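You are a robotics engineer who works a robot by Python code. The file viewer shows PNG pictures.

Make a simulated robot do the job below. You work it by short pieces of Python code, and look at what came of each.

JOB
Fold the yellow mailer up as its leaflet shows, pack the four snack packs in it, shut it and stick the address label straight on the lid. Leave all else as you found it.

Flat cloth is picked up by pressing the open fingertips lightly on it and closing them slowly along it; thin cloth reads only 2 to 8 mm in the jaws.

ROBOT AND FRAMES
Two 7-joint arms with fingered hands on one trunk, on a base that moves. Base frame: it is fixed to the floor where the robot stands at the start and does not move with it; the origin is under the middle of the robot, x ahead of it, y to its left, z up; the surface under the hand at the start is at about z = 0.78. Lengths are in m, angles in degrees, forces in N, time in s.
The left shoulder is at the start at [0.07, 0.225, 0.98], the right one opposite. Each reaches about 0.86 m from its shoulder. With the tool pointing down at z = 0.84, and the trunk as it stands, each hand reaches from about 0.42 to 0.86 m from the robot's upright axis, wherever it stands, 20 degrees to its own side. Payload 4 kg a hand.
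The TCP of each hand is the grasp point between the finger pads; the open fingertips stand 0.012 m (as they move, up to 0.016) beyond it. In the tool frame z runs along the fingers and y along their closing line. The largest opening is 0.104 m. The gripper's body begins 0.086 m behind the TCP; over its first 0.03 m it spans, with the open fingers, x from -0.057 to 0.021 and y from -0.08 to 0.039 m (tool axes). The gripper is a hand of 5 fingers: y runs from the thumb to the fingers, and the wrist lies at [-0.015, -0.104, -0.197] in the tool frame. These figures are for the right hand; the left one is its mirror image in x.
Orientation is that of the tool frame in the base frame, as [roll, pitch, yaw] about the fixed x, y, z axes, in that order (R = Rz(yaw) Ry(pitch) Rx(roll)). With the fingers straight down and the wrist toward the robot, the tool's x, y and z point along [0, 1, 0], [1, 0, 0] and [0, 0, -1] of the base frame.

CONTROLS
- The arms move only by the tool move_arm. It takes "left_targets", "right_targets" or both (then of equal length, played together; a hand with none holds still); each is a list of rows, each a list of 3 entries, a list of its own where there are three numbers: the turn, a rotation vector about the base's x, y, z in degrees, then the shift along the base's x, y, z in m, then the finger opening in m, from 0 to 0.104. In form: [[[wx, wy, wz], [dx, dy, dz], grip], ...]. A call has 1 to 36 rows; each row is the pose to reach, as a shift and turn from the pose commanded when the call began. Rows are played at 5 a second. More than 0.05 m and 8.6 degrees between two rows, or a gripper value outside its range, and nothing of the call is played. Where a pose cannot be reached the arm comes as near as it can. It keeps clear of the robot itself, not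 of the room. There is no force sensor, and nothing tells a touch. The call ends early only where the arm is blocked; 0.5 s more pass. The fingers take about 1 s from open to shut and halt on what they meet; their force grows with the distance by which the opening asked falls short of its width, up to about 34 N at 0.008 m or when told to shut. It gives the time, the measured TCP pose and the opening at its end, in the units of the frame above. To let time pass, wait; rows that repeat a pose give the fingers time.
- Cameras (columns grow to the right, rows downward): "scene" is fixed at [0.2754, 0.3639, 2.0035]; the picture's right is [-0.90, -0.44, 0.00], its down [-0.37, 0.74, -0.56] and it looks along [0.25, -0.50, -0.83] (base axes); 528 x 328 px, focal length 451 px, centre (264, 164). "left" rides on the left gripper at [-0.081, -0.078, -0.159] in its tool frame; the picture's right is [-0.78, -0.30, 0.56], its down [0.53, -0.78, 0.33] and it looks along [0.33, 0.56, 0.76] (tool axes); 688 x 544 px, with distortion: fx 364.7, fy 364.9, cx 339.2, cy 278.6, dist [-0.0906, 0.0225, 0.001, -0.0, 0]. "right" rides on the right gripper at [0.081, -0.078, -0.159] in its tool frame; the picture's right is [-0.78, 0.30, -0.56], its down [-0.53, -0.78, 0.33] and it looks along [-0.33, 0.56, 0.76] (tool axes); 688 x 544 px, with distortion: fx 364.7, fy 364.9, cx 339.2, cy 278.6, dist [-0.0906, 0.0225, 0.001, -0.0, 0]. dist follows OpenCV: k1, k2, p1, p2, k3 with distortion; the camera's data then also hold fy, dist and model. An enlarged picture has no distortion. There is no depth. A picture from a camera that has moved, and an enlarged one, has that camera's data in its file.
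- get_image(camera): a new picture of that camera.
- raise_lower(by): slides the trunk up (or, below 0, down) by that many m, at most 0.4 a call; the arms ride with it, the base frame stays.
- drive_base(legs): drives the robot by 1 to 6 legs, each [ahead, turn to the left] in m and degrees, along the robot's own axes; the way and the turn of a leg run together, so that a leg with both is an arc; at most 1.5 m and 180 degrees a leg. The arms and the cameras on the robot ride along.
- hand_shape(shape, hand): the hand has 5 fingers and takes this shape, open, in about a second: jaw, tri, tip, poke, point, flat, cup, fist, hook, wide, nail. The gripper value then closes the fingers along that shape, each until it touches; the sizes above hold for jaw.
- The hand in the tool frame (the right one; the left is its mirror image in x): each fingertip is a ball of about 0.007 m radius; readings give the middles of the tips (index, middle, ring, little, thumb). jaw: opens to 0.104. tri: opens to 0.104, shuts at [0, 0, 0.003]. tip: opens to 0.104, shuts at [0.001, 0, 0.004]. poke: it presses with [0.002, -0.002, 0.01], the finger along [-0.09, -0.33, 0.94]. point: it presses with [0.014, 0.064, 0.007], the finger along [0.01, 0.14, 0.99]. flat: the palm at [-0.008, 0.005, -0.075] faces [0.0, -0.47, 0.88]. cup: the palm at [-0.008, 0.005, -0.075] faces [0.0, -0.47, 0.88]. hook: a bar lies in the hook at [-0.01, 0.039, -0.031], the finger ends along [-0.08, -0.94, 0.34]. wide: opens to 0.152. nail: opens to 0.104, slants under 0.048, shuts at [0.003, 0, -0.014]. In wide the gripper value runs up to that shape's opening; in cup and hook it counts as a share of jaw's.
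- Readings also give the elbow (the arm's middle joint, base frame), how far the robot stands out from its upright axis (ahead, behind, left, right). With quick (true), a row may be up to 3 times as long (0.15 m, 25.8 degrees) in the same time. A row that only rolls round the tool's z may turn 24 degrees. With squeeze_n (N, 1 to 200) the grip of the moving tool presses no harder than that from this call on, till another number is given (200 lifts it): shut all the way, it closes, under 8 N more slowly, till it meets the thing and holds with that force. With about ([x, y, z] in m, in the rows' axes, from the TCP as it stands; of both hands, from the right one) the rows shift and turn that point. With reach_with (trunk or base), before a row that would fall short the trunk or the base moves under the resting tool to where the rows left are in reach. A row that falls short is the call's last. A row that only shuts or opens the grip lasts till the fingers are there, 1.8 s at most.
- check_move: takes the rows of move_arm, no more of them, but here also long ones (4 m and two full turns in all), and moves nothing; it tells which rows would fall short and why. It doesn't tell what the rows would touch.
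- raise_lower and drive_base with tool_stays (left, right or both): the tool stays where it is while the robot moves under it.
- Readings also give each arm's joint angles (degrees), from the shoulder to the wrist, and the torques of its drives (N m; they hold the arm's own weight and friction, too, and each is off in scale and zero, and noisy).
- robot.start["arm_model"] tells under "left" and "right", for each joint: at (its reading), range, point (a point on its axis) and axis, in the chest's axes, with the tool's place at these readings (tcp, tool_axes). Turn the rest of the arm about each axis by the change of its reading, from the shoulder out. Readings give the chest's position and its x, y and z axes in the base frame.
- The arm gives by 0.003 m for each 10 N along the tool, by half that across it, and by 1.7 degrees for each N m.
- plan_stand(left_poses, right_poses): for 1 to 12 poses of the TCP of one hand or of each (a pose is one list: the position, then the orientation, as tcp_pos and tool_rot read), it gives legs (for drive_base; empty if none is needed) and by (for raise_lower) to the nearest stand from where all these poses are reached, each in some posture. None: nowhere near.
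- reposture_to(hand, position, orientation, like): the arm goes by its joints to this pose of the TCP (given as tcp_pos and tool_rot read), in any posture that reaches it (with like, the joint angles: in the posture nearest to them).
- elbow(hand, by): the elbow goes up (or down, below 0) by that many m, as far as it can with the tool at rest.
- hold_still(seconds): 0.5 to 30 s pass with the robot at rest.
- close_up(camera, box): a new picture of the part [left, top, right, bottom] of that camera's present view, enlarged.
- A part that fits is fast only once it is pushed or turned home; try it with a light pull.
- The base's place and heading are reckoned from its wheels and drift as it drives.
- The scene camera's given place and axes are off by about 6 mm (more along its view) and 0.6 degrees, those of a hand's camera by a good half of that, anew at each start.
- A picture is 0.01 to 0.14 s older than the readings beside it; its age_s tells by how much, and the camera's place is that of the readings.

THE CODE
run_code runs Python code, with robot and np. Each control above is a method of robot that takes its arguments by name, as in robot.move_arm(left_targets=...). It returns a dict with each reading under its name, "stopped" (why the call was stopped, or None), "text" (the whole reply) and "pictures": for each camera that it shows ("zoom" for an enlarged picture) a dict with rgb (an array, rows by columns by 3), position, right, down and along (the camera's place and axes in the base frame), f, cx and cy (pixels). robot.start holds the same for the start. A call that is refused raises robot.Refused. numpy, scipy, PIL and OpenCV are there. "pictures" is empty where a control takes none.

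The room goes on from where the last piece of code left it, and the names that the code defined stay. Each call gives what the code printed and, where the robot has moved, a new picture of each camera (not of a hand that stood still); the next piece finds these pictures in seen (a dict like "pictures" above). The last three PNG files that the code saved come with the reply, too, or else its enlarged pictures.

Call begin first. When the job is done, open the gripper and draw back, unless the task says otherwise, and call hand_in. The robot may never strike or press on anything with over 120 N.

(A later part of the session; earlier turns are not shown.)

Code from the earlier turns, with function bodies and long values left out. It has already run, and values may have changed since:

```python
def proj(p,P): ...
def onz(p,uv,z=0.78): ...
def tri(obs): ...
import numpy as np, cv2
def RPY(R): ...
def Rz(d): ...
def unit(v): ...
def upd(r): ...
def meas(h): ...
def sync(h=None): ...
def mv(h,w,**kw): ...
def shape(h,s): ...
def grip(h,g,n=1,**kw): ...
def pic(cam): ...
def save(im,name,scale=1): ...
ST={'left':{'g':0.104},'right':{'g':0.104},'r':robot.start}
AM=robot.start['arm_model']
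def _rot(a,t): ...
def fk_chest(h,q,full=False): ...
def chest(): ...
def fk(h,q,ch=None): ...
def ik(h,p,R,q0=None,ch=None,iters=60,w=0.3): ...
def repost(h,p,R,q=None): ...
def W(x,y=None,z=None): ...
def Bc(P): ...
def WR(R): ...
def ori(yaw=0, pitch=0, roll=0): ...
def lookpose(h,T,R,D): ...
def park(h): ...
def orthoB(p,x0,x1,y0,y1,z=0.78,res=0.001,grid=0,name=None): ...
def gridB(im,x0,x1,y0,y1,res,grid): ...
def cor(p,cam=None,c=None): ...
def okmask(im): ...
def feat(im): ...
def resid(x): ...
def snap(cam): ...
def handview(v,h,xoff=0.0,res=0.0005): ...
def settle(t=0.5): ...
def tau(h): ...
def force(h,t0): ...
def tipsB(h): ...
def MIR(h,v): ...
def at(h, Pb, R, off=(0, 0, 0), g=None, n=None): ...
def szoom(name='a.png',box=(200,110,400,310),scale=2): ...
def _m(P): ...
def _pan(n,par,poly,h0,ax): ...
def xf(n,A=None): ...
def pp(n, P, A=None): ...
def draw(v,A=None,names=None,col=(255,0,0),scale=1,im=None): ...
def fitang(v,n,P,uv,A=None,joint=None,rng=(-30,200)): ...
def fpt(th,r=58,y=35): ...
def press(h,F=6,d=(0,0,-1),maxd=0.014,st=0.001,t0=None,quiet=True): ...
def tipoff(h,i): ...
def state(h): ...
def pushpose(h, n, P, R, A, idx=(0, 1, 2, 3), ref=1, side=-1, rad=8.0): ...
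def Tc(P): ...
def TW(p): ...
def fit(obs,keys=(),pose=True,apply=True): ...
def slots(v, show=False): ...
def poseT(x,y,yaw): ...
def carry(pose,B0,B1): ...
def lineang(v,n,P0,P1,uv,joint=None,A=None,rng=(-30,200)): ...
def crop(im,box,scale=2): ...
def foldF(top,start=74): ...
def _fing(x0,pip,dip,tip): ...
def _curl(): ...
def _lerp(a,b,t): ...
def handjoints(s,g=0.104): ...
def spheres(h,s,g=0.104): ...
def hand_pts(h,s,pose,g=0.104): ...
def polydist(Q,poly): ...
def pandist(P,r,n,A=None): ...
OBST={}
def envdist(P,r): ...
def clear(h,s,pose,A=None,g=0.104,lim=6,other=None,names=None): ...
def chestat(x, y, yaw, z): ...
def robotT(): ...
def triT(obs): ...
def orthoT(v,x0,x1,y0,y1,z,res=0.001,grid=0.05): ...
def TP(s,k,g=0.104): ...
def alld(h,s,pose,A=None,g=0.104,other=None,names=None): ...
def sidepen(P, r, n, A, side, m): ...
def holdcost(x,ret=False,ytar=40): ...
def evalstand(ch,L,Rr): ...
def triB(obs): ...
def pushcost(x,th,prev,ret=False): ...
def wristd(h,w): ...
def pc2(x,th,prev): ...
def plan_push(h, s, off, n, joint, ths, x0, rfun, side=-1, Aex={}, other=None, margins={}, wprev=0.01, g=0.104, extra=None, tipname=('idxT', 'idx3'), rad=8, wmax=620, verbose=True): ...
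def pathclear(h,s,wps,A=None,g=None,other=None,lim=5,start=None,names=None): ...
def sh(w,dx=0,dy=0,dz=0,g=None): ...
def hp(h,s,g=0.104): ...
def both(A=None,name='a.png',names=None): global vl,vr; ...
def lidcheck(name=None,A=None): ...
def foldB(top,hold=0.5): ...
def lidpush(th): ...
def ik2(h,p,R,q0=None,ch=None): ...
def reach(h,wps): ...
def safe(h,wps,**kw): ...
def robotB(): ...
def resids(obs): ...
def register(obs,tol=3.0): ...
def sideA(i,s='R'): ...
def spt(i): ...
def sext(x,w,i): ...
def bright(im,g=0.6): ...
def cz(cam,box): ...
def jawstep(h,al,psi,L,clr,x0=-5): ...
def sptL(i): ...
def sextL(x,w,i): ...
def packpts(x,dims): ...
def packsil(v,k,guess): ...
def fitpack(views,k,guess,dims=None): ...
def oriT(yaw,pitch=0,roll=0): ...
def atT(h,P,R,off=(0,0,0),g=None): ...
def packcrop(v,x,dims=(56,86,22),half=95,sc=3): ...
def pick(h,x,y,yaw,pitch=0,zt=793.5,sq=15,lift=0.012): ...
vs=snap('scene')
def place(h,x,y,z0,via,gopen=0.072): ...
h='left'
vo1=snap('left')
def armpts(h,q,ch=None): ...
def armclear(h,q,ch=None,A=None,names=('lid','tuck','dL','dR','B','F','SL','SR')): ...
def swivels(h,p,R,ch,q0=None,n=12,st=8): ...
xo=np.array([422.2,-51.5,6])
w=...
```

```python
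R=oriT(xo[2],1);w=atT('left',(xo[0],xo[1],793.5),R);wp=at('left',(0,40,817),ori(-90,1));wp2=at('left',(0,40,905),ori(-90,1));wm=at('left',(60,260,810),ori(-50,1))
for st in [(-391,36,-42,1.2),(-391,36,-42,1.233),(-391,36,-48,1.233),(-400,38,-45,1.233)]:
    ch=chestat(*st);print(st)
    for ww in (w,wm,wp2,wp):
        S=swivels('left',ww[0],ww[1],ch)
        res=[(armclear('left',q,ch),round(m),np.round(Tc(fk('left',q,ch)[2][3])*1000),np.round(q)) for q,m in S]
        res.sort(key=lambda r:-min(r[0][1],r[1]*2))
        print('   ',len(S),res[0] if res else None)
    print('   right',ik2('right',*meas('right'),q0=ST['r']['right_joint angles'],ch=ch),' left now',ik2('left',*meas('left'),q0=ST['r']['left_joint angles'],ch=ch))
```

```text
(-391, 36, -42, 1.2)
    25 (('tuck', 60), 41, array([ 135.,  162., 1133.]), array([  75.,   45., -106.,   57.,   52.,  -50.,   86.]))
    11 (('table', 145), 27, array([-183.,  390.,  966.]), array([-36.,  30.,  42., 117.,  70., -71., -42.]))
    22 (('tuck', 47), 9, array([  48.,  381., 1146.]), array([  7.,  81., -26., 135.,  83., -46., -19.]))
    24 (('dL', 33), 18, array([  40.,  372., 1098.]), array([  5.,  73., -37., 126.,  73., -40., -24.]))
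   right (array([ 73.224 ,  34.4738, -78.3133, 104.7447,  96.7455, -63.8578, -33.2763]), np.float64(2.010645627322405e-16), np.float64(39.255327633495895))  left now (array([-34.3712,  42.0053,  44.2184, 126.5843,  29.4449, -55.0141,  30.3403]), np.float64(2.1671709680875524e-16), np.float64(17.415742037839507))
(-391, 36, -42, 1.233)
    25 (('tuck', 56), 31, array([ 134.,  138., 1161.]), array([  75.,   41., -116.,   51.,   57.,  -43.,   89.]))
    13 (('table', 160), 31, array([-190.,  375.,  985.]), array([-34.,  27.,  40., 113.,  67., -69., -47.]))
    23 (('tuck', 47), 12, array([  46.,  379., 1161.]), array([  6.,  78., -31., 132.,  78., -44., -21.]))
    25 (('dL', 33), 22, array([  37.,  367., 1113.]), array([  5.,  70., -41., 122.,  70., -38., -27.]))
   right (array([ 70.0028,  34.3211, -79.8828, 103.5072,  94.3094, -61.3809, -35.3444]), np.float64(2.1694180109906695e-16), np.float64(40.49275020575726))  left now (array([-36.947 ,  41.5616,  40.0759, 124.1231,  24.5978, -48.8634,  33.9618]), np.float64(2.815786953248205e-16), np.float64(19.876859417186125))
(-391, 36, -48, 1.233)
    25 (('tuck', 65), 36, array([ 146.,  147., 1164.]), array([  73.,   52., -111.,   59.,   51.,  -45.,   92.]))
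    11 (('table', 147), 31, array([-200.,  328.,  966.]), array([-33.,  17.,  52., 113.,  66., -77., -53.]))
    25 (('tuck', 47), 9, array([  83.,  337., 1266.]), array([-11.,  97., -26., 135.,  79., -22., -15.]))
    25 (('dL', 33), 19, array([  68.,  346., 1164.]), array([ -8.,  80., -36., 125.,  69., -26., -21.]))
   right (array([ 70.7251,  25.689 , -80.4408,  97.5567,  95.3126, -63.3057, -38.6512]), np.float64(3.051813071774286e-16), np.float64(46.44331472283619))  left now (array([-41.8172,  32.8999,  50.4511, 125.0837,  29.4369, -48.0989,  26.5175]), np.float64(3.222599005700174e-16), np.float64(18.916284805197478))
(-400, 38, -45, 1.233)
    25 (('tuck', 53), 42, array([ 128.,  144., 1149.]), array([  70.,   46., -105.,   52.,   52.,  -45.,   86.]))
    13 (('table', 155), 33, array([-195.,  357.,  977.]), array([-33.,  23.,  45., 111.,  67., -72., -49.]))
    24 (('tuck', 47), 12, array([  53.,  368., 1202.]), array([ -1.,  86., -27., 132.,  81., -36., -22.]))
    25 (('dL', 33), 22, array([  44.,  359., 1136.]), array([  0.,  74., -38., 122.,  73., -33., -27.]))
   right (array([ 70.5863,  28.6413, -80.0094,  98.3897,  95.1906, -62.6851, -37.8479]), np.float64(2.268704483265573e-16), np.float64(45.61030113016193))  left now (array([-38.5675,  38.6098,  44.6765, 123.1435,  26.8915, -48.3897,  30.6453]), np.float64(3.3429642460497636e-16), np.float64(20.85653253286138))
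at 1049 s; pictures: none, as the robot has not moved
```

```python
r=upd(robot.drive_base(legs=[[0.064,0],[0,-29.2]],tool_stays='both'));print(r['stopped'],r['text'][:300])
settle(1);sync();print(robotT());state('left');state('right')
print(ST['r']['left_joint angles'],Tc(np.array(ST['r']['left_elbow']))*1000,armclear('left',ST['r']['left_joint angles']))
both()
```

```text
None time_s: 1055.6
left_tcp_pos: [0.7531, -0.1986, 0.9647]
left_tool_rot: [154.9, 0.1, 56.2]
left_finger_gap: 0.0854
left_shape: jaw
left_fingertips: [[-0.0056, 0.0492, 0.0044], [0.0109, 0.0484, 0.004], [0.0283, 0.0503, 0.0003], [0.042, 0.0476, -0.0137], [0.0008, -0.05, 0.0027]]
left_joint angles: [-38.
(array([-390.,   33.]), -41.9, 1.2317)
left tcp [196.2 297.4 965.2] cmd [196.2 297.4 965.2] gap 0.0854 tips [[242.6, 291.4, 982.2], [241.8, 307.9, 982.2], [242.1, 325.3, 986.2], [233.9, 339.2, 997.7], [152.1, 298.6, 941.5]]
right tcp [ -28.7 -216.3  950.2] cmd [ -28.7 -216.3  950.2] gap 0.075 tips [[-19.9, -173.9, 946.1], [-4.0, -179.0, 946.2], [11.1, -184.3, 949.2], [25.6, -190.3, 963.2], [-43.7, -258.2, 947.5]]
[-38.7, 45.2, 39.8, 124.5, 22.8, -48.8, 38.8] [-122.4181  424.1166 1045.    ] ('dL', 168)
at 1058 s; pictures: scene, left, a.png
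```

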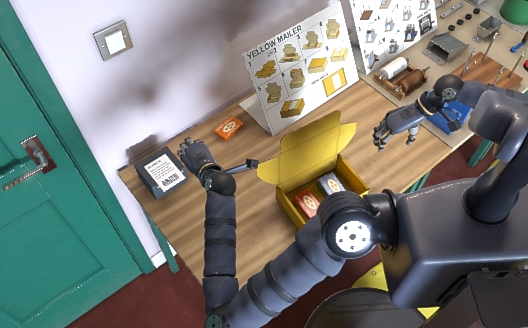

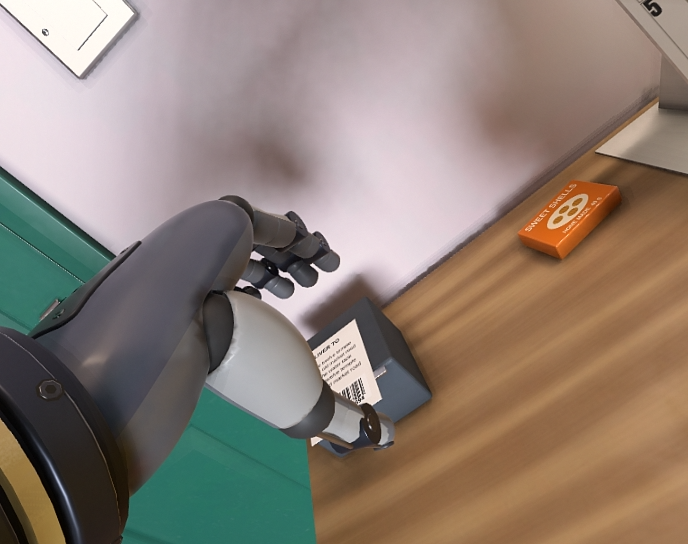

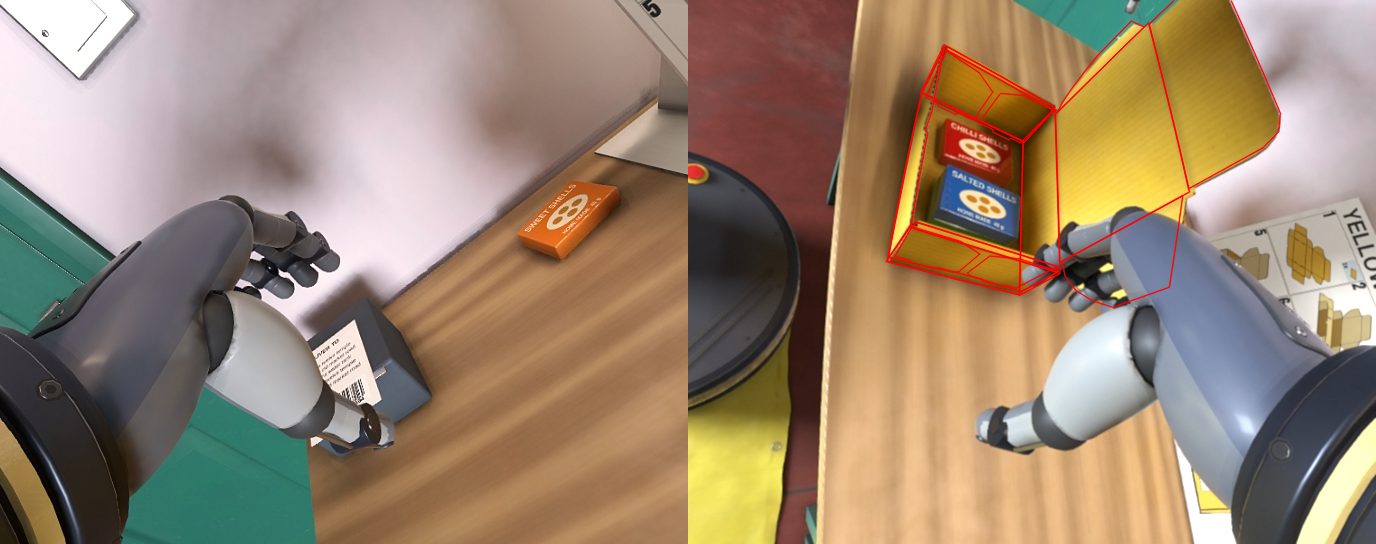

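```python
h='left'
def acl(h='left'):
    q=ST['r'][h+'_joint angles'];print(h,'elbow T',np.round(Tc(np.array(ST['r'][h+'_elbow']))*1000),'q',q,armclear(h,q));return armclear(h,q)[1]
upd(robot.elbow(hand='left',by=0.13));acl()
w=[atT(h,(380,70,925),oriT(4,8),g=0.085)]
print(pathclear(h,'jaw',w,lim=30))
safe(h,w,step=0.025);acl()
vo2=snap('left');xo2=fitpack([vo2],'orange',xo,(53,86,21))
im=np.ascontiguousarray(vo2['rgb']).copy()
for p in proj(vo2,packpts(xo2,(53,86,21))): cv2.circle(im,tuple(int(round(a)) for a in p),2,(0,0,255),-1)
save(im,'a.png',1.5)
```

```text
left elbow T [ -87.  461. 1155.] q [-64.3, 61.6, 47.6, 124.6, 11.4, -41.9, 70.3] ('dL', 168)
clear
left pos [ 0.8126 -0.3363  0.9268] err mm [-4.2 -8.3  1.8] deg 0.2 gap 0.0854 q [-59.0, 118.4, 22.5, 94.0, 44.0, -46.8, 106.7]
left elbow T [ 106.  269. 1297.] q [-59.0, 118.4, 22.5, 94.0, 44.0, -46.8, 106.7] ('tuck', 105)
orange [420.  -50.6   5.8] rms px 1.27
at 1062 s; pictures: scene, left, a.png
```

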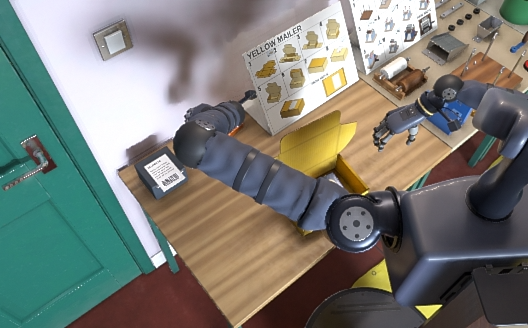

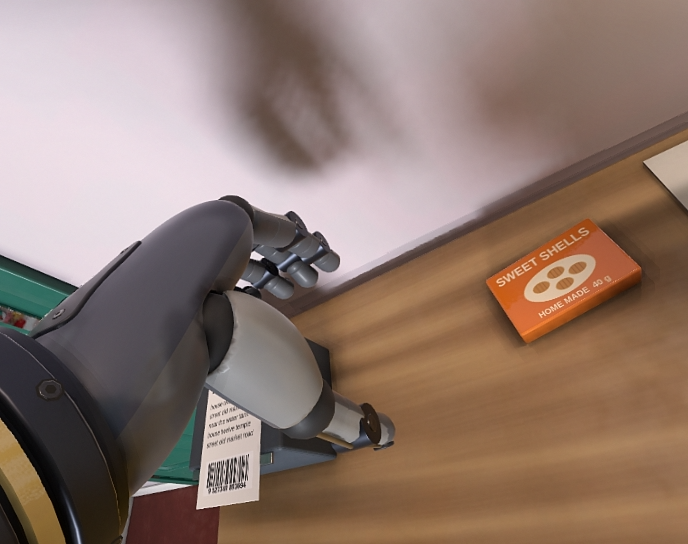

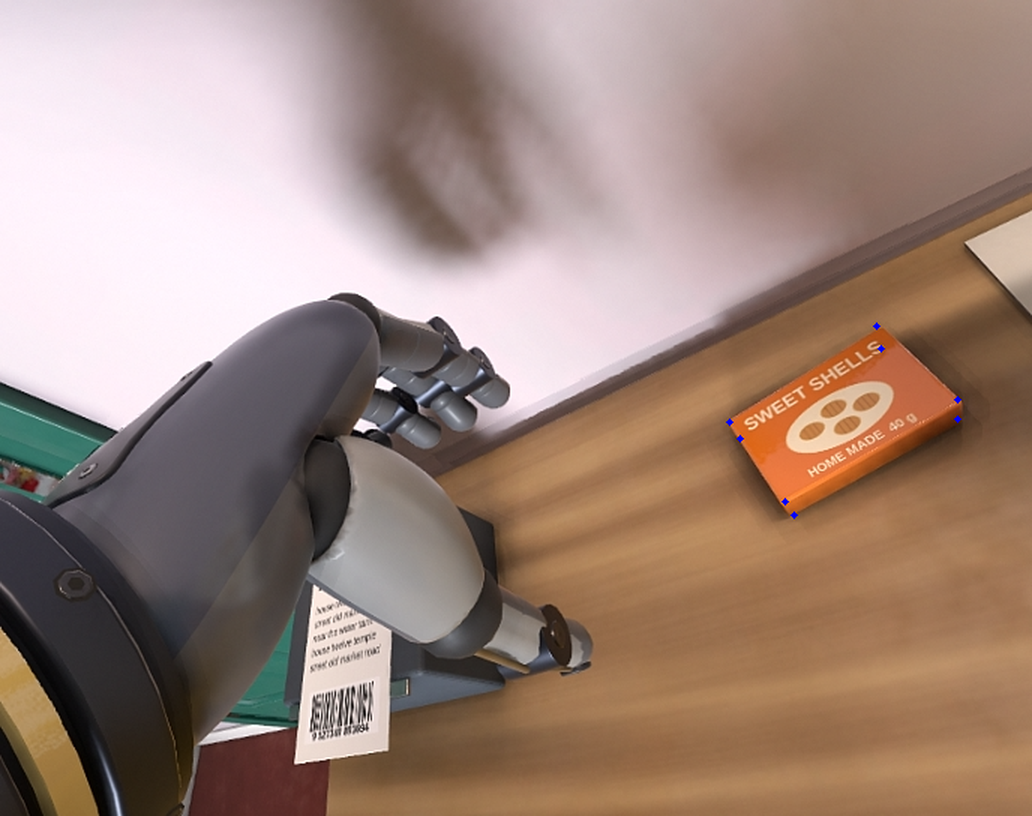

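```python
h='left';R=oriT(5,1)
print(fitpack([vo1,vo2],'orange',xo2))
w=[atT(h,(415,-20,890),R,g=0.085),atT(h,(420,-50.5,860),R,g=0.085)]
print(pathclear(h,'jaw',w+[atT(h,(420,-50.5,793.5),R,g=0.085)],lim=40))
ok=True
for ww in w:
    ok=safe(h,[ww],step=0.02);c=acl()
    if not ok or c<45: ok=False;break
if ok:
    pick('left',420,-50.5,5);acl()
vl=snap('left')
```

```text
orange [419.9 -50.5   5.6  50.5  87.6  21.9] rms px 1.36
[419.9223 -50.4849   5.6418  50.4596  87.6086  21.916 ]
wall:mid1=31@19/28 orange:idx2=7@28/28 table:thT=2@28/28 leaf:cam=32@28/28
NOT PLAYED left hand would fall short: row 1 (row 1: joint 1, 2 at its end (1 is at the shoulder); short by 0.022 m and 1.0 degrees; another posture of the arm reaches the last pose; with reach_with the robot looks for a place from which the rows are in reach)
left fingertips at the last pose, as now bent (base frame): [[0.866, -0.445, 0.8
left elbow T [ 106.  269. 1297.] q [-59.0, 118.4, 22.5, 93.9, 44.1, -46.8, 106.7] ('tuck', 108)
at 1063 s; pictures: scene
```

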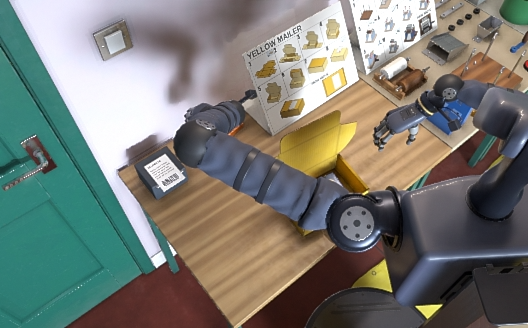

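```python
print(AM['left']['range'])
S=swivels('left',*meas('left'),None,n=25,st=7)
for q,m in sorted(S,key=lambda s:s[0][2]): print(np.round(q),round(m),np.round(Tc(fk('left',q)[2][3])*1000),armclear('left',q))
```

```text
[[-66.0, 170.0], [-23.0, 147.0], [-147.0, 147.0], [2.0, 144.0], [-164.0, 164.0], [-115.0, 115.0], [-172.0, 172.0]]
[ 112.   68. -142.   94.   42.  -52.  100.] 5 [ 108.  295. 1269.] ('tuck', 104)
[ 106.   70. -134.   94.   41.  -54.   97.] 13 [ 106.  302. 1256.] ('tuck', 104)
[ 100.   72. -126.   94.   40.  -56.   95.] 21 [ 103.  308. 1244.] ('tuck', 104)
[  94.   73. -118.   94.   39.  -57.   92.] 29 [ 101.  313. 1233.] ('tuck', 104)
[  88.   74. -110.   94.   39.  -59.   90.] 37 [  99.  316. 1223.] ('tuck', 104)
[  82.   74. -102.   94.   38.  -60.   89.] 45 [  97.  319. 1214.] ('tuck', 104)
[ 75.  75. -94.  94.  37. -61.  87.] 50 [  95.  322. 1205.] ('tuck', 104)
[ 69.  75. -86.  94.  36. -62.  85.] 50 [  93.  324. 1196.] ('tuck', 104)
[ 62.  74. -78.  94.  35. -63.  84.] 50 [  91.  325. 1187.] ('tuck', 104)
[ 56.  74. -70.  94.  34. -64.  82.] 50 [  88.  327. 1177.] ('tuck', 104)
[ 49.  73. -62.  94.  33. -66.  80.] 49 [  86.  328. 1167.] ('tuck', 104)
[ 43.  72. -54.  94.  32. -67.  78.] 48 [  83.  328. 1156.] ('tuck', 104)
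[ 37.  70. -46.  94.  31. -68.  75.] 47 [  79.  328. 1143.] ('tuck', 104)
[ 32.  68. -39.  94.  29. -70.  73.] 45 [  74.  326. 1128.] ('tuck', 103)
[ 27.  65. -31.  94.  27. -71.  69.] 44 [  69.  323. 1111.] ('tuck', 102)
[ 23.  62. -23.  94.  25. -73.  65.] 42 [  62.  318. 1092.] ('tuck', 100)
[ 20.  58. -16.  94.  22. -75.  61.] 40 [  55.  310. 1070.] ('tuck', 98)
[ 18.  53. -10.  94.  19. -77.  56.] 38 [  46.  298. 1048.] ('dL', 93)
[ 17.  48.  -4.  94.  15. -78.  50.] 37 [  37.  283. 1026.] ('dL', 83)
[ 17.  42.   2.  94.  11. -80.  45.] 35 [  27.  263. 1006.] ('dL', 72)
[ 18.  37.   7.  94.   7. -81.  39.] 34 [ 18. 241. 988.] ('dL', 62)
[ 19.  31.  12.  94.   3. -81.  33.] 34 [  9. 216. 974.] ('dL', 51)
[ 20.  26.  16.  94.  -2. -81.  27.] 34 [  0. 189. 963.] ('dL', 39)
[ 22.  20.  21.  94.  -6. -81.  21.] 34 [ -8. 160. 956.] ('dL', 30)
[ 25.  15.  26.  94. -10. -80.  15.] 35 [-15. 131. 953.] ('dL', 22)
[ 27.  10.  31.  94. -14. -79.   9.] 33 [-20. 101. 954.] ('dL', 15)
[ 31.   6.  36.  94. -18. -77.   3.] 29 [-25.  71. 959.] ('tuck', 7)
[ 34.   1.  41.  94. -22. -75.  -3.] 24 [-28.  43. 967.] ('tuck', -7)
[ 38.  -3.  47.  94. -25. -73.  -8.] 20 [-30.  16. 980.] ('tuck', -19)
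[ 42.  -6.  53.  94. -29. -70. -14.] 17 [-31.  -9. 995.] ('tuck', -31)
[ 47.  -9.  59.  94. -32. -67. -19.] 14 [ -30.  -32. 1014.] ('tuck', -38)
[ 51. -12.  65.  94. -35. -64. -24.] 11 [ -29.  -52. 1034.] ('tuck', -41)
[ 56. -14.  71.  94. -37. -61. -29.] 9 [ -26.  -69. 1057.] ('tuck', -36)
[ 61. -15.  77.  94. -39. -58. -34.] 8 [ -22.  -83. 1081.] ('tuck', -26)
[ 67. -16.  84.  94. -41. -54. -39.] 7 [ -17.  -93. 1106.] ('tuck', -13)
[ 72. -16.  90.  94. -43. -51. -44.] 7 [ -11. -101. 1131.] ('tuck', 0)
[ 77. -16.  97.  94. -44. -47. -49.] 7 [  -4. -105. 1157.] ('tuck', 13)
[ 82. -15. 103.  94. -45. -43. -55.] 8 [   3. -105. 1184.] ('tuck', 27)
at 1063 s; pictures: none, as the robot has not moved
```

```python
q0=np.array(ST['r']['left_joint angles'])
for tgt in [atT(h,(380,70,925),oriT(4,8)),atT(h,(340,90,960),oriT(4,8))]:
  for like in ([75,75,-94,94,37,-61,87],[37,70,-46,94,31,-68,75]):
    q1,e,m=ik(h,tgt[0],tgt[1],q0=like,w=0);print(np.round(q1),e)
    for t in np.linspace(0,1,7):
        q=q0+(q1-q0)*t;p,R,_=fk(h,q);print('   ',np.round(Tc(p)*1000),armclear(h,q),clear(h,'jaw',(p,R),g=0.085,lim=50))
```

```text
[ 75.  75. -94.  94.  37. -60.  87.] 2.6302222567534523e-16
    [385.  65. 933.] ('tuck', 109) 
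    [414. 175. 980.] ('tuck', 176) 
    [407. 248. 978.] ('dL', 203) 
    [389. 264. 944.] ('dL', 193) 
    [375. 224. 909.] ('dL', 157) printer:midT=23
    [373. 149. 898.] ('dL', 121) printer:midT=11
    [380.  70. 925.] ('tuck', 107) 
[ 36.  71. -46.  94.  31. -67.  75.] 2.810436142548613e-16
    [385.  65. 933.] ('tuck', 109) 
    [412. 151. 974.] ('tuck', 162) 
    [414. 212. 982.] ('dL', 190) 
    [404. 235. 964.] ('dL', 188) 
    [393. 214. 937.] ('dL', 165) printer:thT=43
    [385. 155. 919.] ('dL', 134) printer:midT=35
    [380.  70. 925.] ('tuck', 107) 
[ 77.  83. -93. 107.  38. -66.  86.] 1.3444607529707793e-16
    [385.  65. 933.] ('tuck', 109) 
    [407. 160. 985.] ('tuck', 166) 
    [397. 227. 996.] ('tuck', 200) 
    [376. 246. 976.] ('dL', 195) 
    [357. 217. 950.] ('dL', 168) 
    [345. 157. 941.] ('tuck', 138) 
    [340.  90. 960.] ('tuck', 102) 
[ 33.  81. -44. 107.  35. -70.  80.] 3.5419883765497964e-16
    [385.  65. 933.] ('tuck', 109) 
    [401. 134. 972.] ('tuck', 148) 
    [398. 183. 987.] ('tuck', 173) 
    [384. 204. 981.] ('tuck', 178) 
    [368. 192. 967.] ('tuck', 165) 
    [354. 152. 956.] ('tuck', 137) 
    [340.  90. 960.] ('tuck', 102)
at 1063 s; pictures: none, as the robot has not moved
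```

```python
ok=safe(h,[atT(h,(340,110,985),oriT(4,12))],step=0.02);acl()
q0=np.array(ST['r']['left_joint angles']);tgt=atT(h,(340,90,975),oriT(4,10))
q1,e,m=ik(h,tgt[0],tgt[1],q0=[37,70,-46,104,31,-68,75],w=0);print(np.round(q1),e)
bad=False
for t in np.linspace(0,1,7):
    q=q0+(q1-q0)*t;p,R,_=fk(h,q);c=clear(h,'jaw',(p,R),g=0.085,lim=50);print('   ',np.round(Tc(p)*1000),armclear(h,q),c);bad|=bool(c)
if ok and not bad:
    r=upd(robot.reposture_to(hand=h,position=[float(a) for a in tgt[0]],orientation=[float(a) for a in RPY(tgt[1])],like=[float(a) for a in q1]));print(r['stopped']);settle();sync(h);acl()
```

```text
left pos [ 0.792  -0.2816  0.9864] err mm [ 0.2 -4.4  1.4] deg 0.3 gap 0.0854 q [-33.1, 99.8, 13.3, 110.2, 37.2, -61.1, 94.3]
left elbow T [  58.  365. 1271.] q [-33.1, 99.8, 13.3, 110.2, 37.2, -61.1, 94.3] ('tuck', 116)
[ 34.  82. -44. 109.  34. -71.  81.] 3.6162406984148644e-16
    [343. 106. 989.] ('tuck', 116) 
    [347. 128. 992.] ('tuck', 128) 
    [348. 140. 989.] ('tuck', 134) 
    [346. 141. 984.] ('tuck', 133) 
    [344. 132. 978.] ('tuck', 126) 
    [342. 115. 974.] ('tuck', 115) 
    [340.  90. 975.] ('tuck', 103) 
None
left elbow T [  73.  346. 1268.] q [-43.4, 102.6, 23.1, 108.7, 40.2, -61.2, 95.2] ('tuck', 104)
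at 1069 s; pictures: scene, left
```

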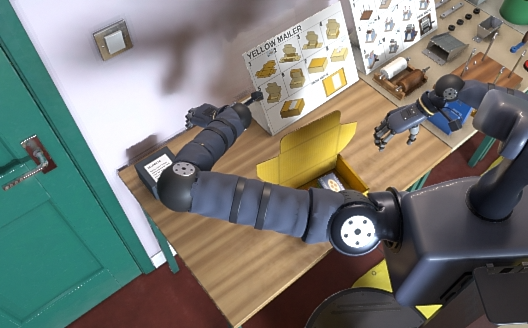

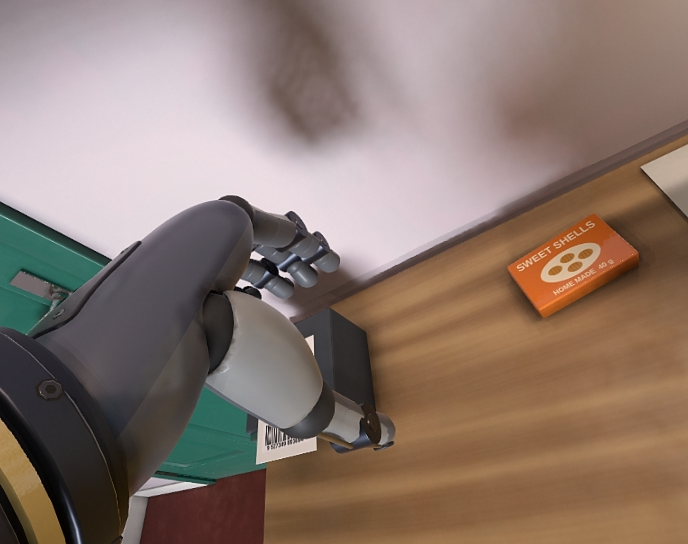

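```python
r=upd(robot.elbow(hand='left',by=-0.09));print(r['stopped'],r['text'][-300:]);acl();state('left')
```

```text
None ]
right_elbow: [-0.1, -0.601, 1.1397]
trunk travel left (down, up): [-0.718, 0.222]
robot x, y, heading: [0.0758, -0.1142, -60.7]
stands out: [0.562, 0.27, 0.619, 0.457]
chest position: [0.073, -0.1085, 1.2227]
chest axes: [[0.4876, -0.8731, 0.0006], [0.8731, 0.4876, -0.0013], [0.0008, 0.0012, 1.0]]
left elbow T [  68.  358. 1246.] q [-54.4, 98.6, 38.0, 108.9, 39.4, -64.6, 90.7] ('tuck', 106)
left tcp [275.8 227.9 977.6] cmd [276.9 227.  976.2] gap 0.0854 tips [[324.3, 237.9, 981.7], [318.4, 253.4, 982.0], [314.2, 270.3, 985.9], [305.1, 281.7, 999.2], [229.2, 213.5, 966.3]]
at 1070 s; pictures: scene
```

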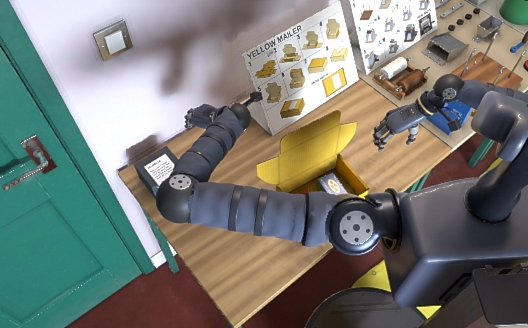

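```python
safe(h,[atT(h,(280,170,965),oriT(-15,25))],step=0.025);acl()
r=upd(robot.elbow(hand='left',by=-0.15));acl()
```

```text
left pos [ 0.7559 -0.1971  0.9647] err mm [ 1.5  3.9 -0.3] deg 0.5 gap 0.0854 q [-50.3, 54.5, 42.8, 124.5, 19.0, -45.5, 54.0]
left elbow T [-102.  448. 1098.] q [-50.3, 54.5, 42.8, 124.5, 19.0, -45.5, 54.0] ('dL', 167)
left elbow T [-140.  335.  949.] q [-18.9, 28.1, 43.2, 124.3, 28.4, -60.9, 11.2] ('table', 120)
at 1074 s; pictures: scene, left
```

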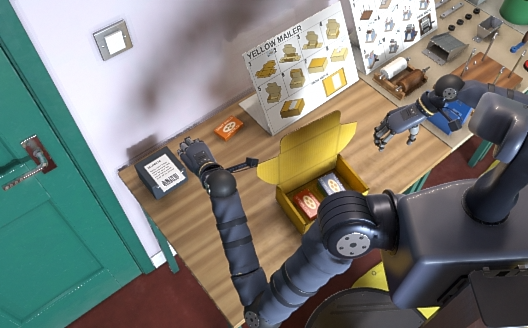

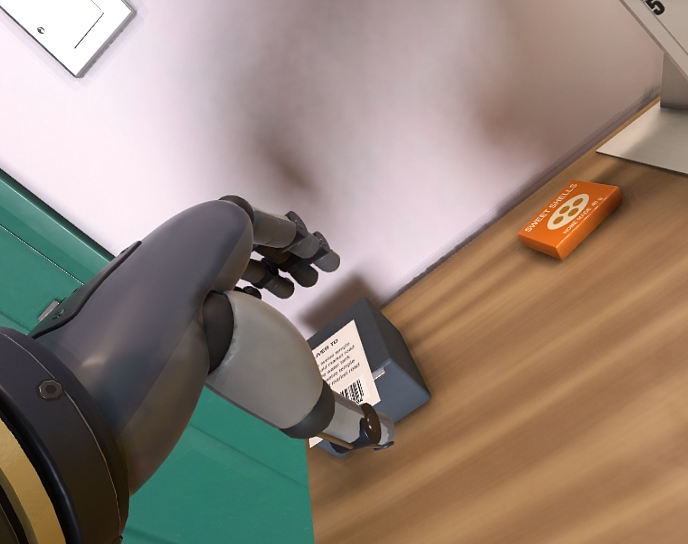

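```python
for ww in [atT(h,(340,130,945),oriT(-5,15)),atT(h,(385,80,925),oriT(4,8))]:
    ok=safe(h,[ww],step=0.02);c=acl()
    if not ok or c<50: break
```

```text
left pos [ 0.8002 -0.2575  0.9446] err mm [ 1.9  0.7 -0.4] deg 0.2 gap 0.0854 q [0.5, 33.9, 27.8, 109.9, 15.0, -74.0, 22.0]
left elbow T [-50. 284. 954.] q [0.5, 33.9, 27.8, 109.9, 15.0, -74.0, 22.0] ('dL', 112)
left pos [ 0.8264 -0.32    0.923 ] err mm [ 1.7  0.1 -2. ] deg 0.3 gap 0.0854 q [18.8, 32.0, 14.5, 93.5, 3.6, -80.4, 30.1]
left elbow T [  8. 219. 967.] q [18.8, 32.0, 14.5, 93.5, 3.6, -80.4, 30.1] ('dL', 58)
at 1077 s; pictures: scene, left
```

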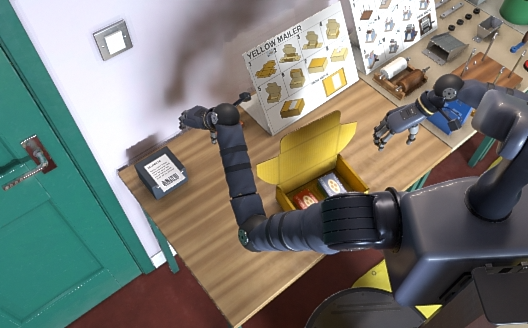

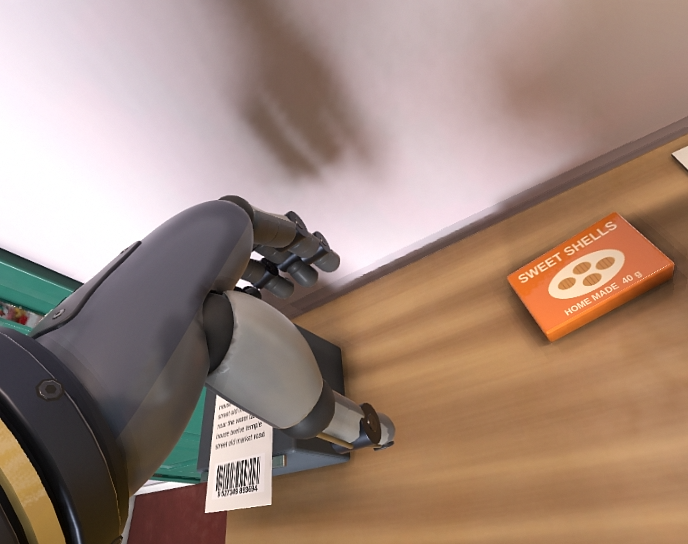

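```python
upd(robot.elbow(hand='left',by=0.19));c=acl();R=oriT(5,1)
ok=c>60 and ST['r']['left_joint angles'][0]>15
if ok:
  for ww in [atT(h,(410,10,900),R,g=0.085),atT(h,(418,-30,880),R,g=0.085),atT(h,(420,-50.5,860),R,g=0.085)]:
    ok=safe(h,[ww],step=0.02,verbose=False);c=acl()
    if not ok or c<45: ok=False;break
if ok:
    vo3=snap('left');save(vo3,'a.png')
```

```text
left elbow T [  74.  336. 1155.] q [42.5, 74.0, -53.3, 93.3, 33.5, -64.5, 76.3] ('tuck', 120)
left elbow T [ 103.  253. 1115.] q [50.8, 57.5, -52.8, 75.0, 35.9, -69.3, 65.7] ('tuck', 106)
left elbow T [ 107.  209. 1096.] q [53.1, 49.8, -53.9, 67.1, 32.5, -68.3, 65.4] ('tuck', 80)
left elbow T [ 109.  186. 1090.] q [53.5, 45.5, -54.6, 61.9, 30.4, -66.3, 65.8] ('tuck', 64)
at 1084 s; pictures: scene, left, a.png
```

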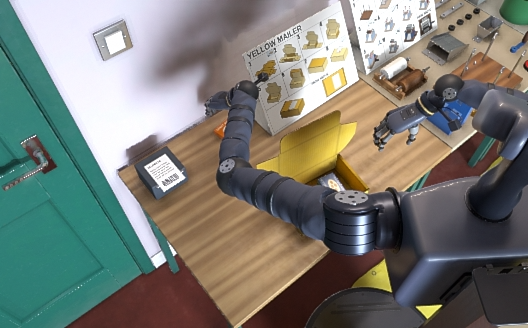

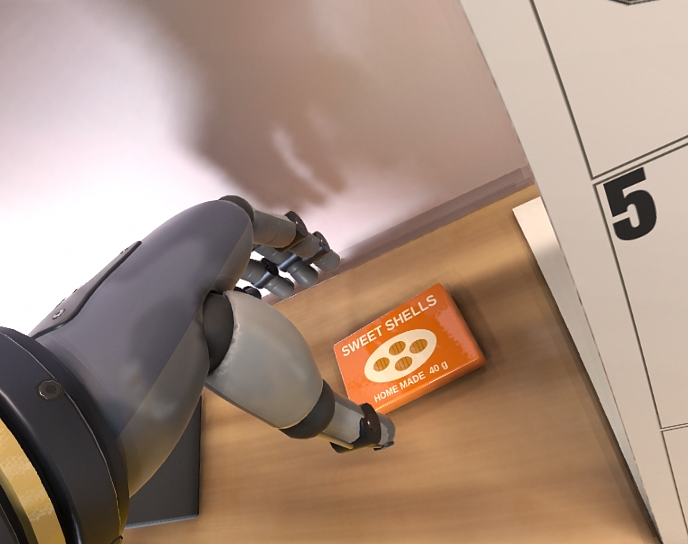

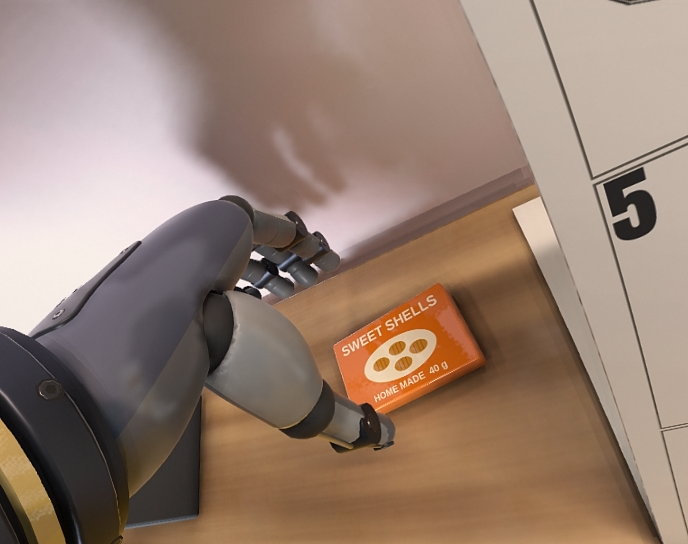

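```python
upd(robot.elbow(hand='left',by=0.05));acl()
print([np.round(Tc(onz(vo3,uv,0.8028))*1000,1) for uv in [(333,345),(440,283),(485,358)]])
pick('left',420,-50.5,5.5);acl()
vl=snap('left')
```

```text
left elbow T [ 126.  189. 1138.] q [68.1, 49.3, -83.7, 61.9, 43.9, -59.6, 75.8] ('tuck', 77)
[array([443.6,  -6. , 802.8]), array([448.7, -93.5, 802.8]), array([394.4, -99.8, 802.8])]
left at [420.2 -50.3 794.1]
gap 0.0481 [[-0.0059, 0.0302, 0.0038], [0.0112, 0.0305, 0.0035], [0.0278, 0.0301, -0.0001], [0.0422, 0.038, -0.0116], [-0.001, -0.035, 0.0032]]
gap 0.0478 [[-0.0059, 0.0302, 0.0038], [0.0112, 0.0305, 0.0035], [0.0279, 0.0299, 0.0004], [0.0417, 0.0342, -0.0117], [-0.0001, -0.036, 0.0032]]
left elbow T [ 120.  170. 1116.] q [64.0, 44.8, -84.9, 54.6, 42.2, -53.9, 78.3] ('tuck', 58)
at 1093 s; pictures: scene, left
```

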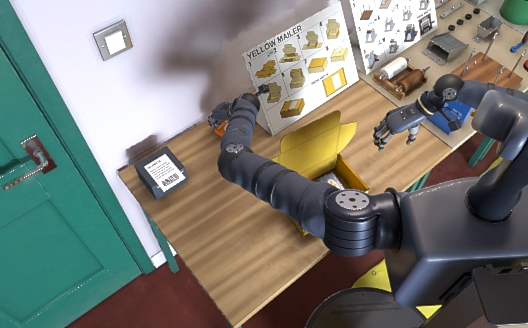

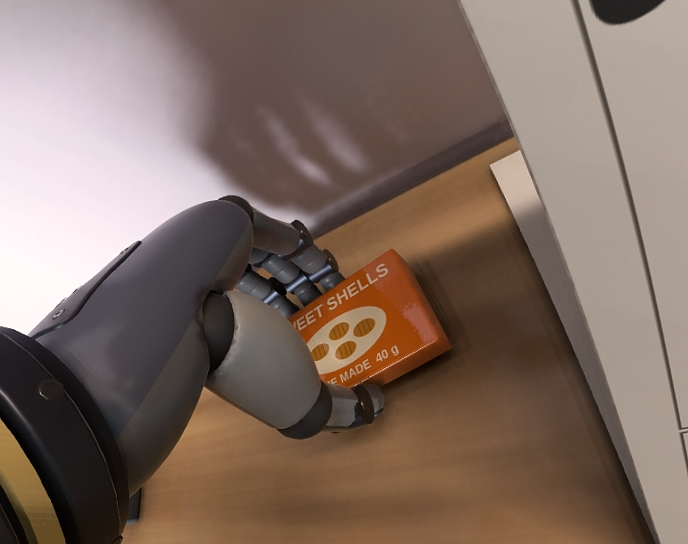

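```python
OBST.pop('orange',None)
ws=[atT(h,(395,10,808),oriT(3,1)),atT(h,(345,80,808),oriT(-8,1)),atT(h,(285,150,808),oriT(-35,1)),atT(h,(215,185,808),oriT(-65,1)),at(h,(60,260,808),ori(-75,1)),at(h,(0,240,808),ori(-90,1))]
print(pathclear(h,'jaw',ws,g=0.05,lim=40))
for w in ws[:2]:
    if not safe(h,[w],step=0.012,astep=4,verbose=False): break
    settle(0.5);g=ST['r']['left_finger_gap'];print(g);c=acl()
    if g<0.042 or c<35: break
```

```text
table:midT=16@1/60 printer:lit1=14@29/60 dL:cam=15@28/60
0.0478
left elbow T [ 113.  242. 1126.] q [60.1, 57.7, -84.3, 70.3, 39.4, -52.6, 81.2] ('dL', 67)
0.0477
left elbow T [  87.  328. 1161.] q [55.9, 73.7, -87.4, 87.6, 36.6, -42.7, 79.4] ('dL', 63)
at 1098 s; pictures: scene, left
```

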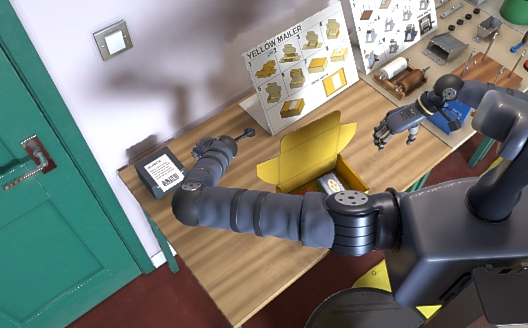

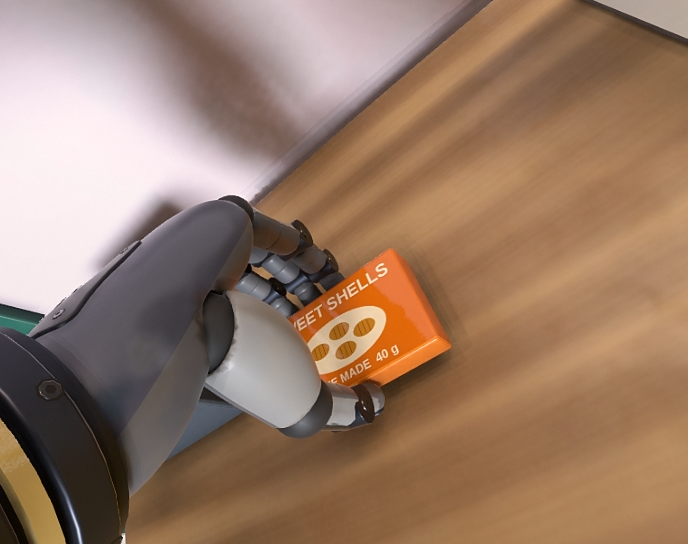

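```python
print([ (n,Tc(np.array(p))*1000) for n,p in [('scene cam',vs['position'])]])
def triT2(obs):
    r=tri([o[0] for o in obs],[o[1] for o in obs]) if False else None
def rayof(v,uv):
    a=onz(v,uv,0.5);return np.array(v['position']),unit(a-np.array(v['position']))
def triw(obs):
    A=np.zeros((3,3));b=np.zeros(3)
    for v,uv in obs:
        o,d=rayof(v,uv);M=np.eye(3)-np.outer(d,d);A+=M;b+=M@o
    P=np.linalg.solve(A,b);return P,[round(float(np.linalg.norm(proj(v,P)-np.array(uv))),1) for v,uv in obs]
for nm,o in {'front right':[(vo1,(568/1.5,603/1.5)),(vo2,(388/1.5,749/1.5))],'front left':[(vo1,(465/1.5,672/1.5)),(vo2,(295/1.5,764/1.5))]}.items():
    P,e=triw(o);print(nm,np.round(Tc(P)*1000,1),e)
OBST['label']=(np.array([395.,230.,850.]),Rz(-5),np.array([55.,38.,8.]))
ws=[atT(h,(340,50,808),oriT(-35,1)),atT(h,(320,50,808),oriT(-65,1)),atT(h,(270,95,808),oriT(-80,1)),atT(h,(220,170,808),oriT(-85,1)),at(h,(60,250,808),ori(-85,1)),at(h,(0,240,808),ori(-90,1))]
print(pathclear(h,'jaw',ws,g=0.05,lim=50),reach(h,ws))
```

```text
[('scene cam', array([-347.3125,  552.5195, 2003.5211]))]
front right [331.9 203.2 855.6] [0.4, 0.4]
front left [338.8 275.9 857.3] [0.4, 0.4]
table:midT=16@1/55 printer:palm=48@1/55 dL:cam=29@13/55 ['59', '50', '35', '28', '25', '23']
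at 1098 s; pictures: none, as the robot has not moved
```

```python
OBST['label']=(np.array([388.,234.5,856.]),Rz(-5.4),np.array([55.,38.,3.]))
for w in ws:
    if not safe(h,[w],step=0.012,astep=4,verbose=False): break
    settle(0.5);g=ST['r']['left_finger_gap'];print(g,end=' ');c=acl()
    if g<0.042 or c<35: break
```

```text
0.0477 left elbow T [  85.  324. 1168.] q [59.6, 73.8, -92.0, 83.0, 56.4, -24.1, 40.9] ('dL', 86)
0.0477 left elbow T [  85.  325. 1163.] q [55.6, 73.7, -86.9, 75.2, 119.3, -25.8, -45.2] ('printer', 102)
0.0478 left elbow T [  66.  360. 1179.] q [46.1, 80.8, -80.4, 81.7, 132.4, -31.4, -70.3] ('label', 114)
0.0478 left elbow T [  36.  395. 1219.] q [36.8, 91.3, -80.7, 88.7, 150.0, -31.4, -92.6] ('label', 138)
0.0478 left elbow T [  22.  407. 1238.] q [37.4, 96.6, -86.0, 102.6, 148.0, -30.2, -102.0] ('dL', 159)
0.0475 left elbow T [  10.  413. 1252.] q [35.4, 100.2, -90.0, 112.3, 148.1, -24.9, -108.3] ('dL', 161)
at 1113 s; pictures: scene, left
```

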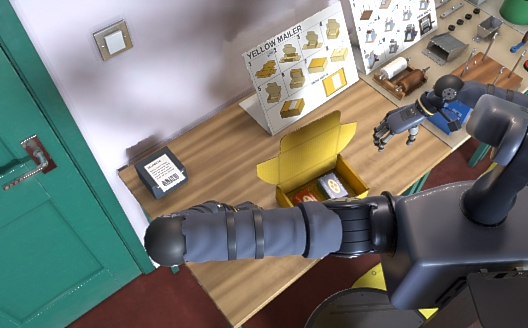

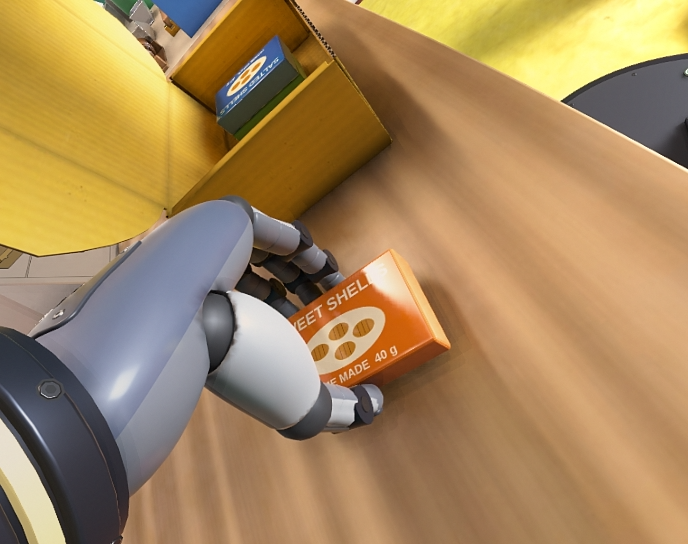

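```python
upd(robot.elbow(hand='left',by=-0.08));acl()
r=upd(robot.drive_base(legs=[[0,27.7],[-0.062,0]],tool_stays='both'));print(r['stopped'])
settle(1);sync();print(robotT(),robotB());state('left');state('right');acl();acl('right')
both()
```

```text
left elbow T [ -53.  453. 1182.] q [103.3, 110.3, -142.0, 112.4, 114.5, -40.4, -83.3] ('dL', 162)
None
(array([-458.,   51.]), -14.4, 1.229) (array([-487.,   -4.]), np.float64(-0.2))
left tcp [ -0.4 240.6 807.7] cmd [ -0.4 240.6 807.7] gap 0.0471 tips [[-6.3, 210.3, 804.5], [10.8, 210.5, 803.5], [27.2, 210.9, 807.4], [42.5, 214.7, 819.6], [-1.4, 275.5, 804.2]]
right tcp [ -29.9 -221.3  949.9] cmd [ -29.9 -221.3  949.9] gap 0.075 tips [[-20.8, -178.9, 945.9], [-4.9, -184.2, 946.0], [10.2, -189.5, 948.9], [24.6, -195.7, 963.0], [-45.2, -263.1, 947.1]]
left elbow T [ -55.  430. 1202.] q [87.2, 49.8, -129.0, 84.3, 147.0, -38.8, -96.5] ('dL', 158)
right elbow T [-392. -503. 1177.] q [67.5, 68.4, -78.3, 113.7, 97.4, -51.9, -32.1] ('dR', 221)
at 1123 s; pictures: scene, right, left, a.png
```

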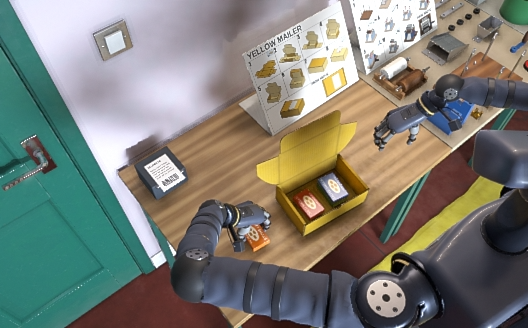

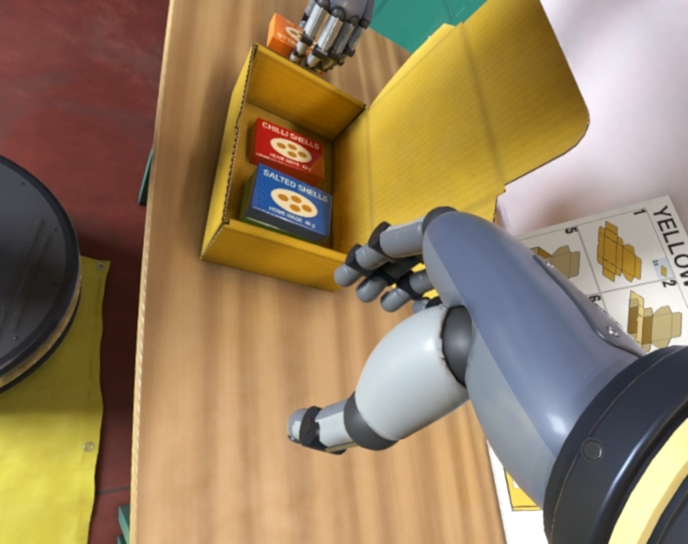

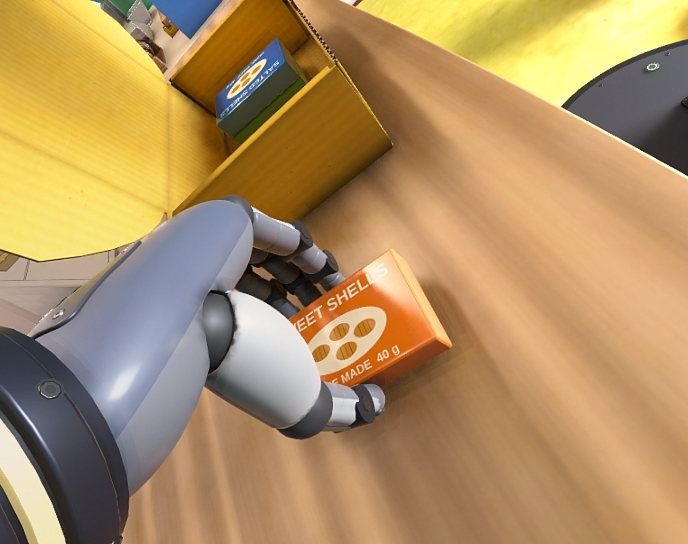

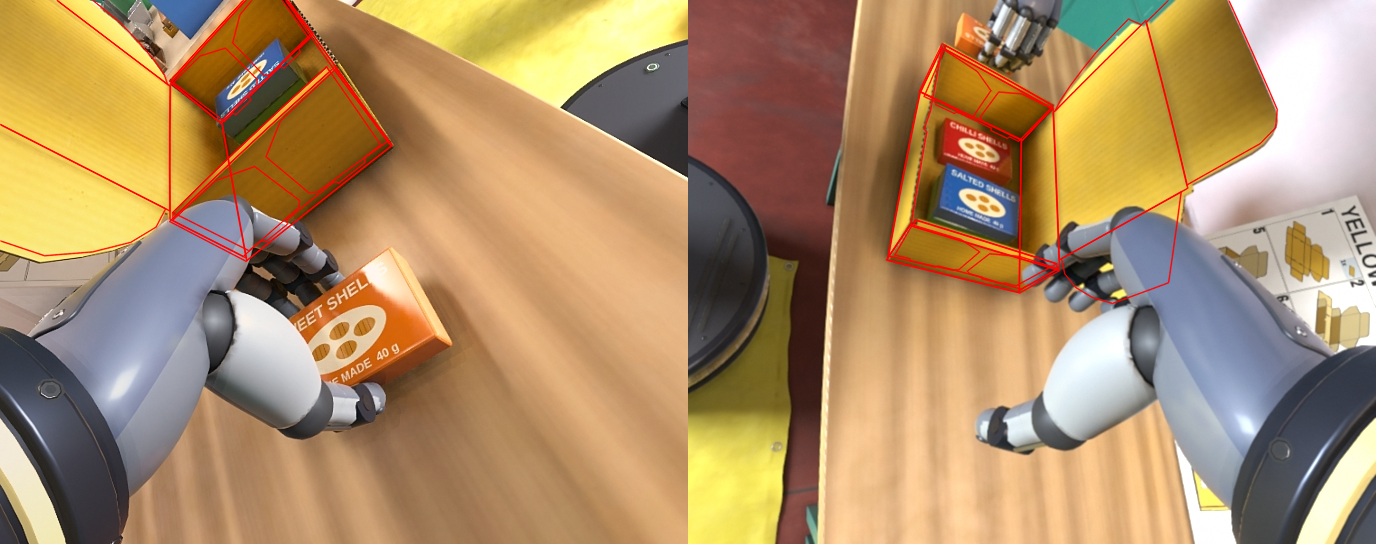

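```python
def place(h,x,y,z0,via,gopen=0.067):
    s=1 if h=='left' else -1;R=ori(-90*s,1)
    w=via+[at(h,(x,y,905),R),at(h,(x,y,z0+24),R)]
    print(pathclear(h,'jaw',w,g=0.055,lim=6))
    if not safe(h,w,step=0.015,astep=5,verbose=False): return False
    settle(0.6)
    for i in range(2): mv(h,(ST[h]['p']+[0,0,-0.0015],None),verbose=False);settle()
    t0=tau(h)
    for i in range(9):
        mv(h,(ST[h]['p']+[0,0,-0.0015],None),verbose=False);settle();F=force(h,t0);z=Bc(meas(h)[0])[2]*1000;print(round(z,1),np.round(F,1))
        if (F[2]>2.5 and z<z0+16) or F[2]>6: break
    print('set down at',np.round(Bc(meas(h)[0])*1000,1),np.round(F,1),'gap',ST['r'][h+'_finger_gap'])
    mv(h,(None,None,gopen),verbose=False,squeeze_n=200);settle(0.6)
    mv(h,at(h,(x,y,905),R),step=0.015,verbose=False);return True
h='left';ST[h]['g']=0.0;R=ori(-90,1)
safe(h,[at(h,(0,235,850),R),at(h,(0,225,900),R)],step=0.012,verbose=False);settle();print(ST['r']['left_finger_gap'])
if ST['r']['left_finger_gap']>0.040:
    place('left',0,40,804.8,[at(h,(0,140,903),R)])
both()
```

```text
0.047
clear
822.4 [-0.8  0.3  1.9]
822.7 [-0.7  1.1  1.6]
819.7 [0.  0.4 1. ]
819.1 [0.1 0.1 0.6]
818.3 [-0.5  0.6  1.7]
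816.2 [ 0.1 -0.1  1.5]
817.1 [-0.4  1.6  5.8]
set down at [ -0.1  39.4 817.1] [-0.4  1.6  5.8] gap 0.0471
at 1145 s; pictures: scene, left, a.png
```

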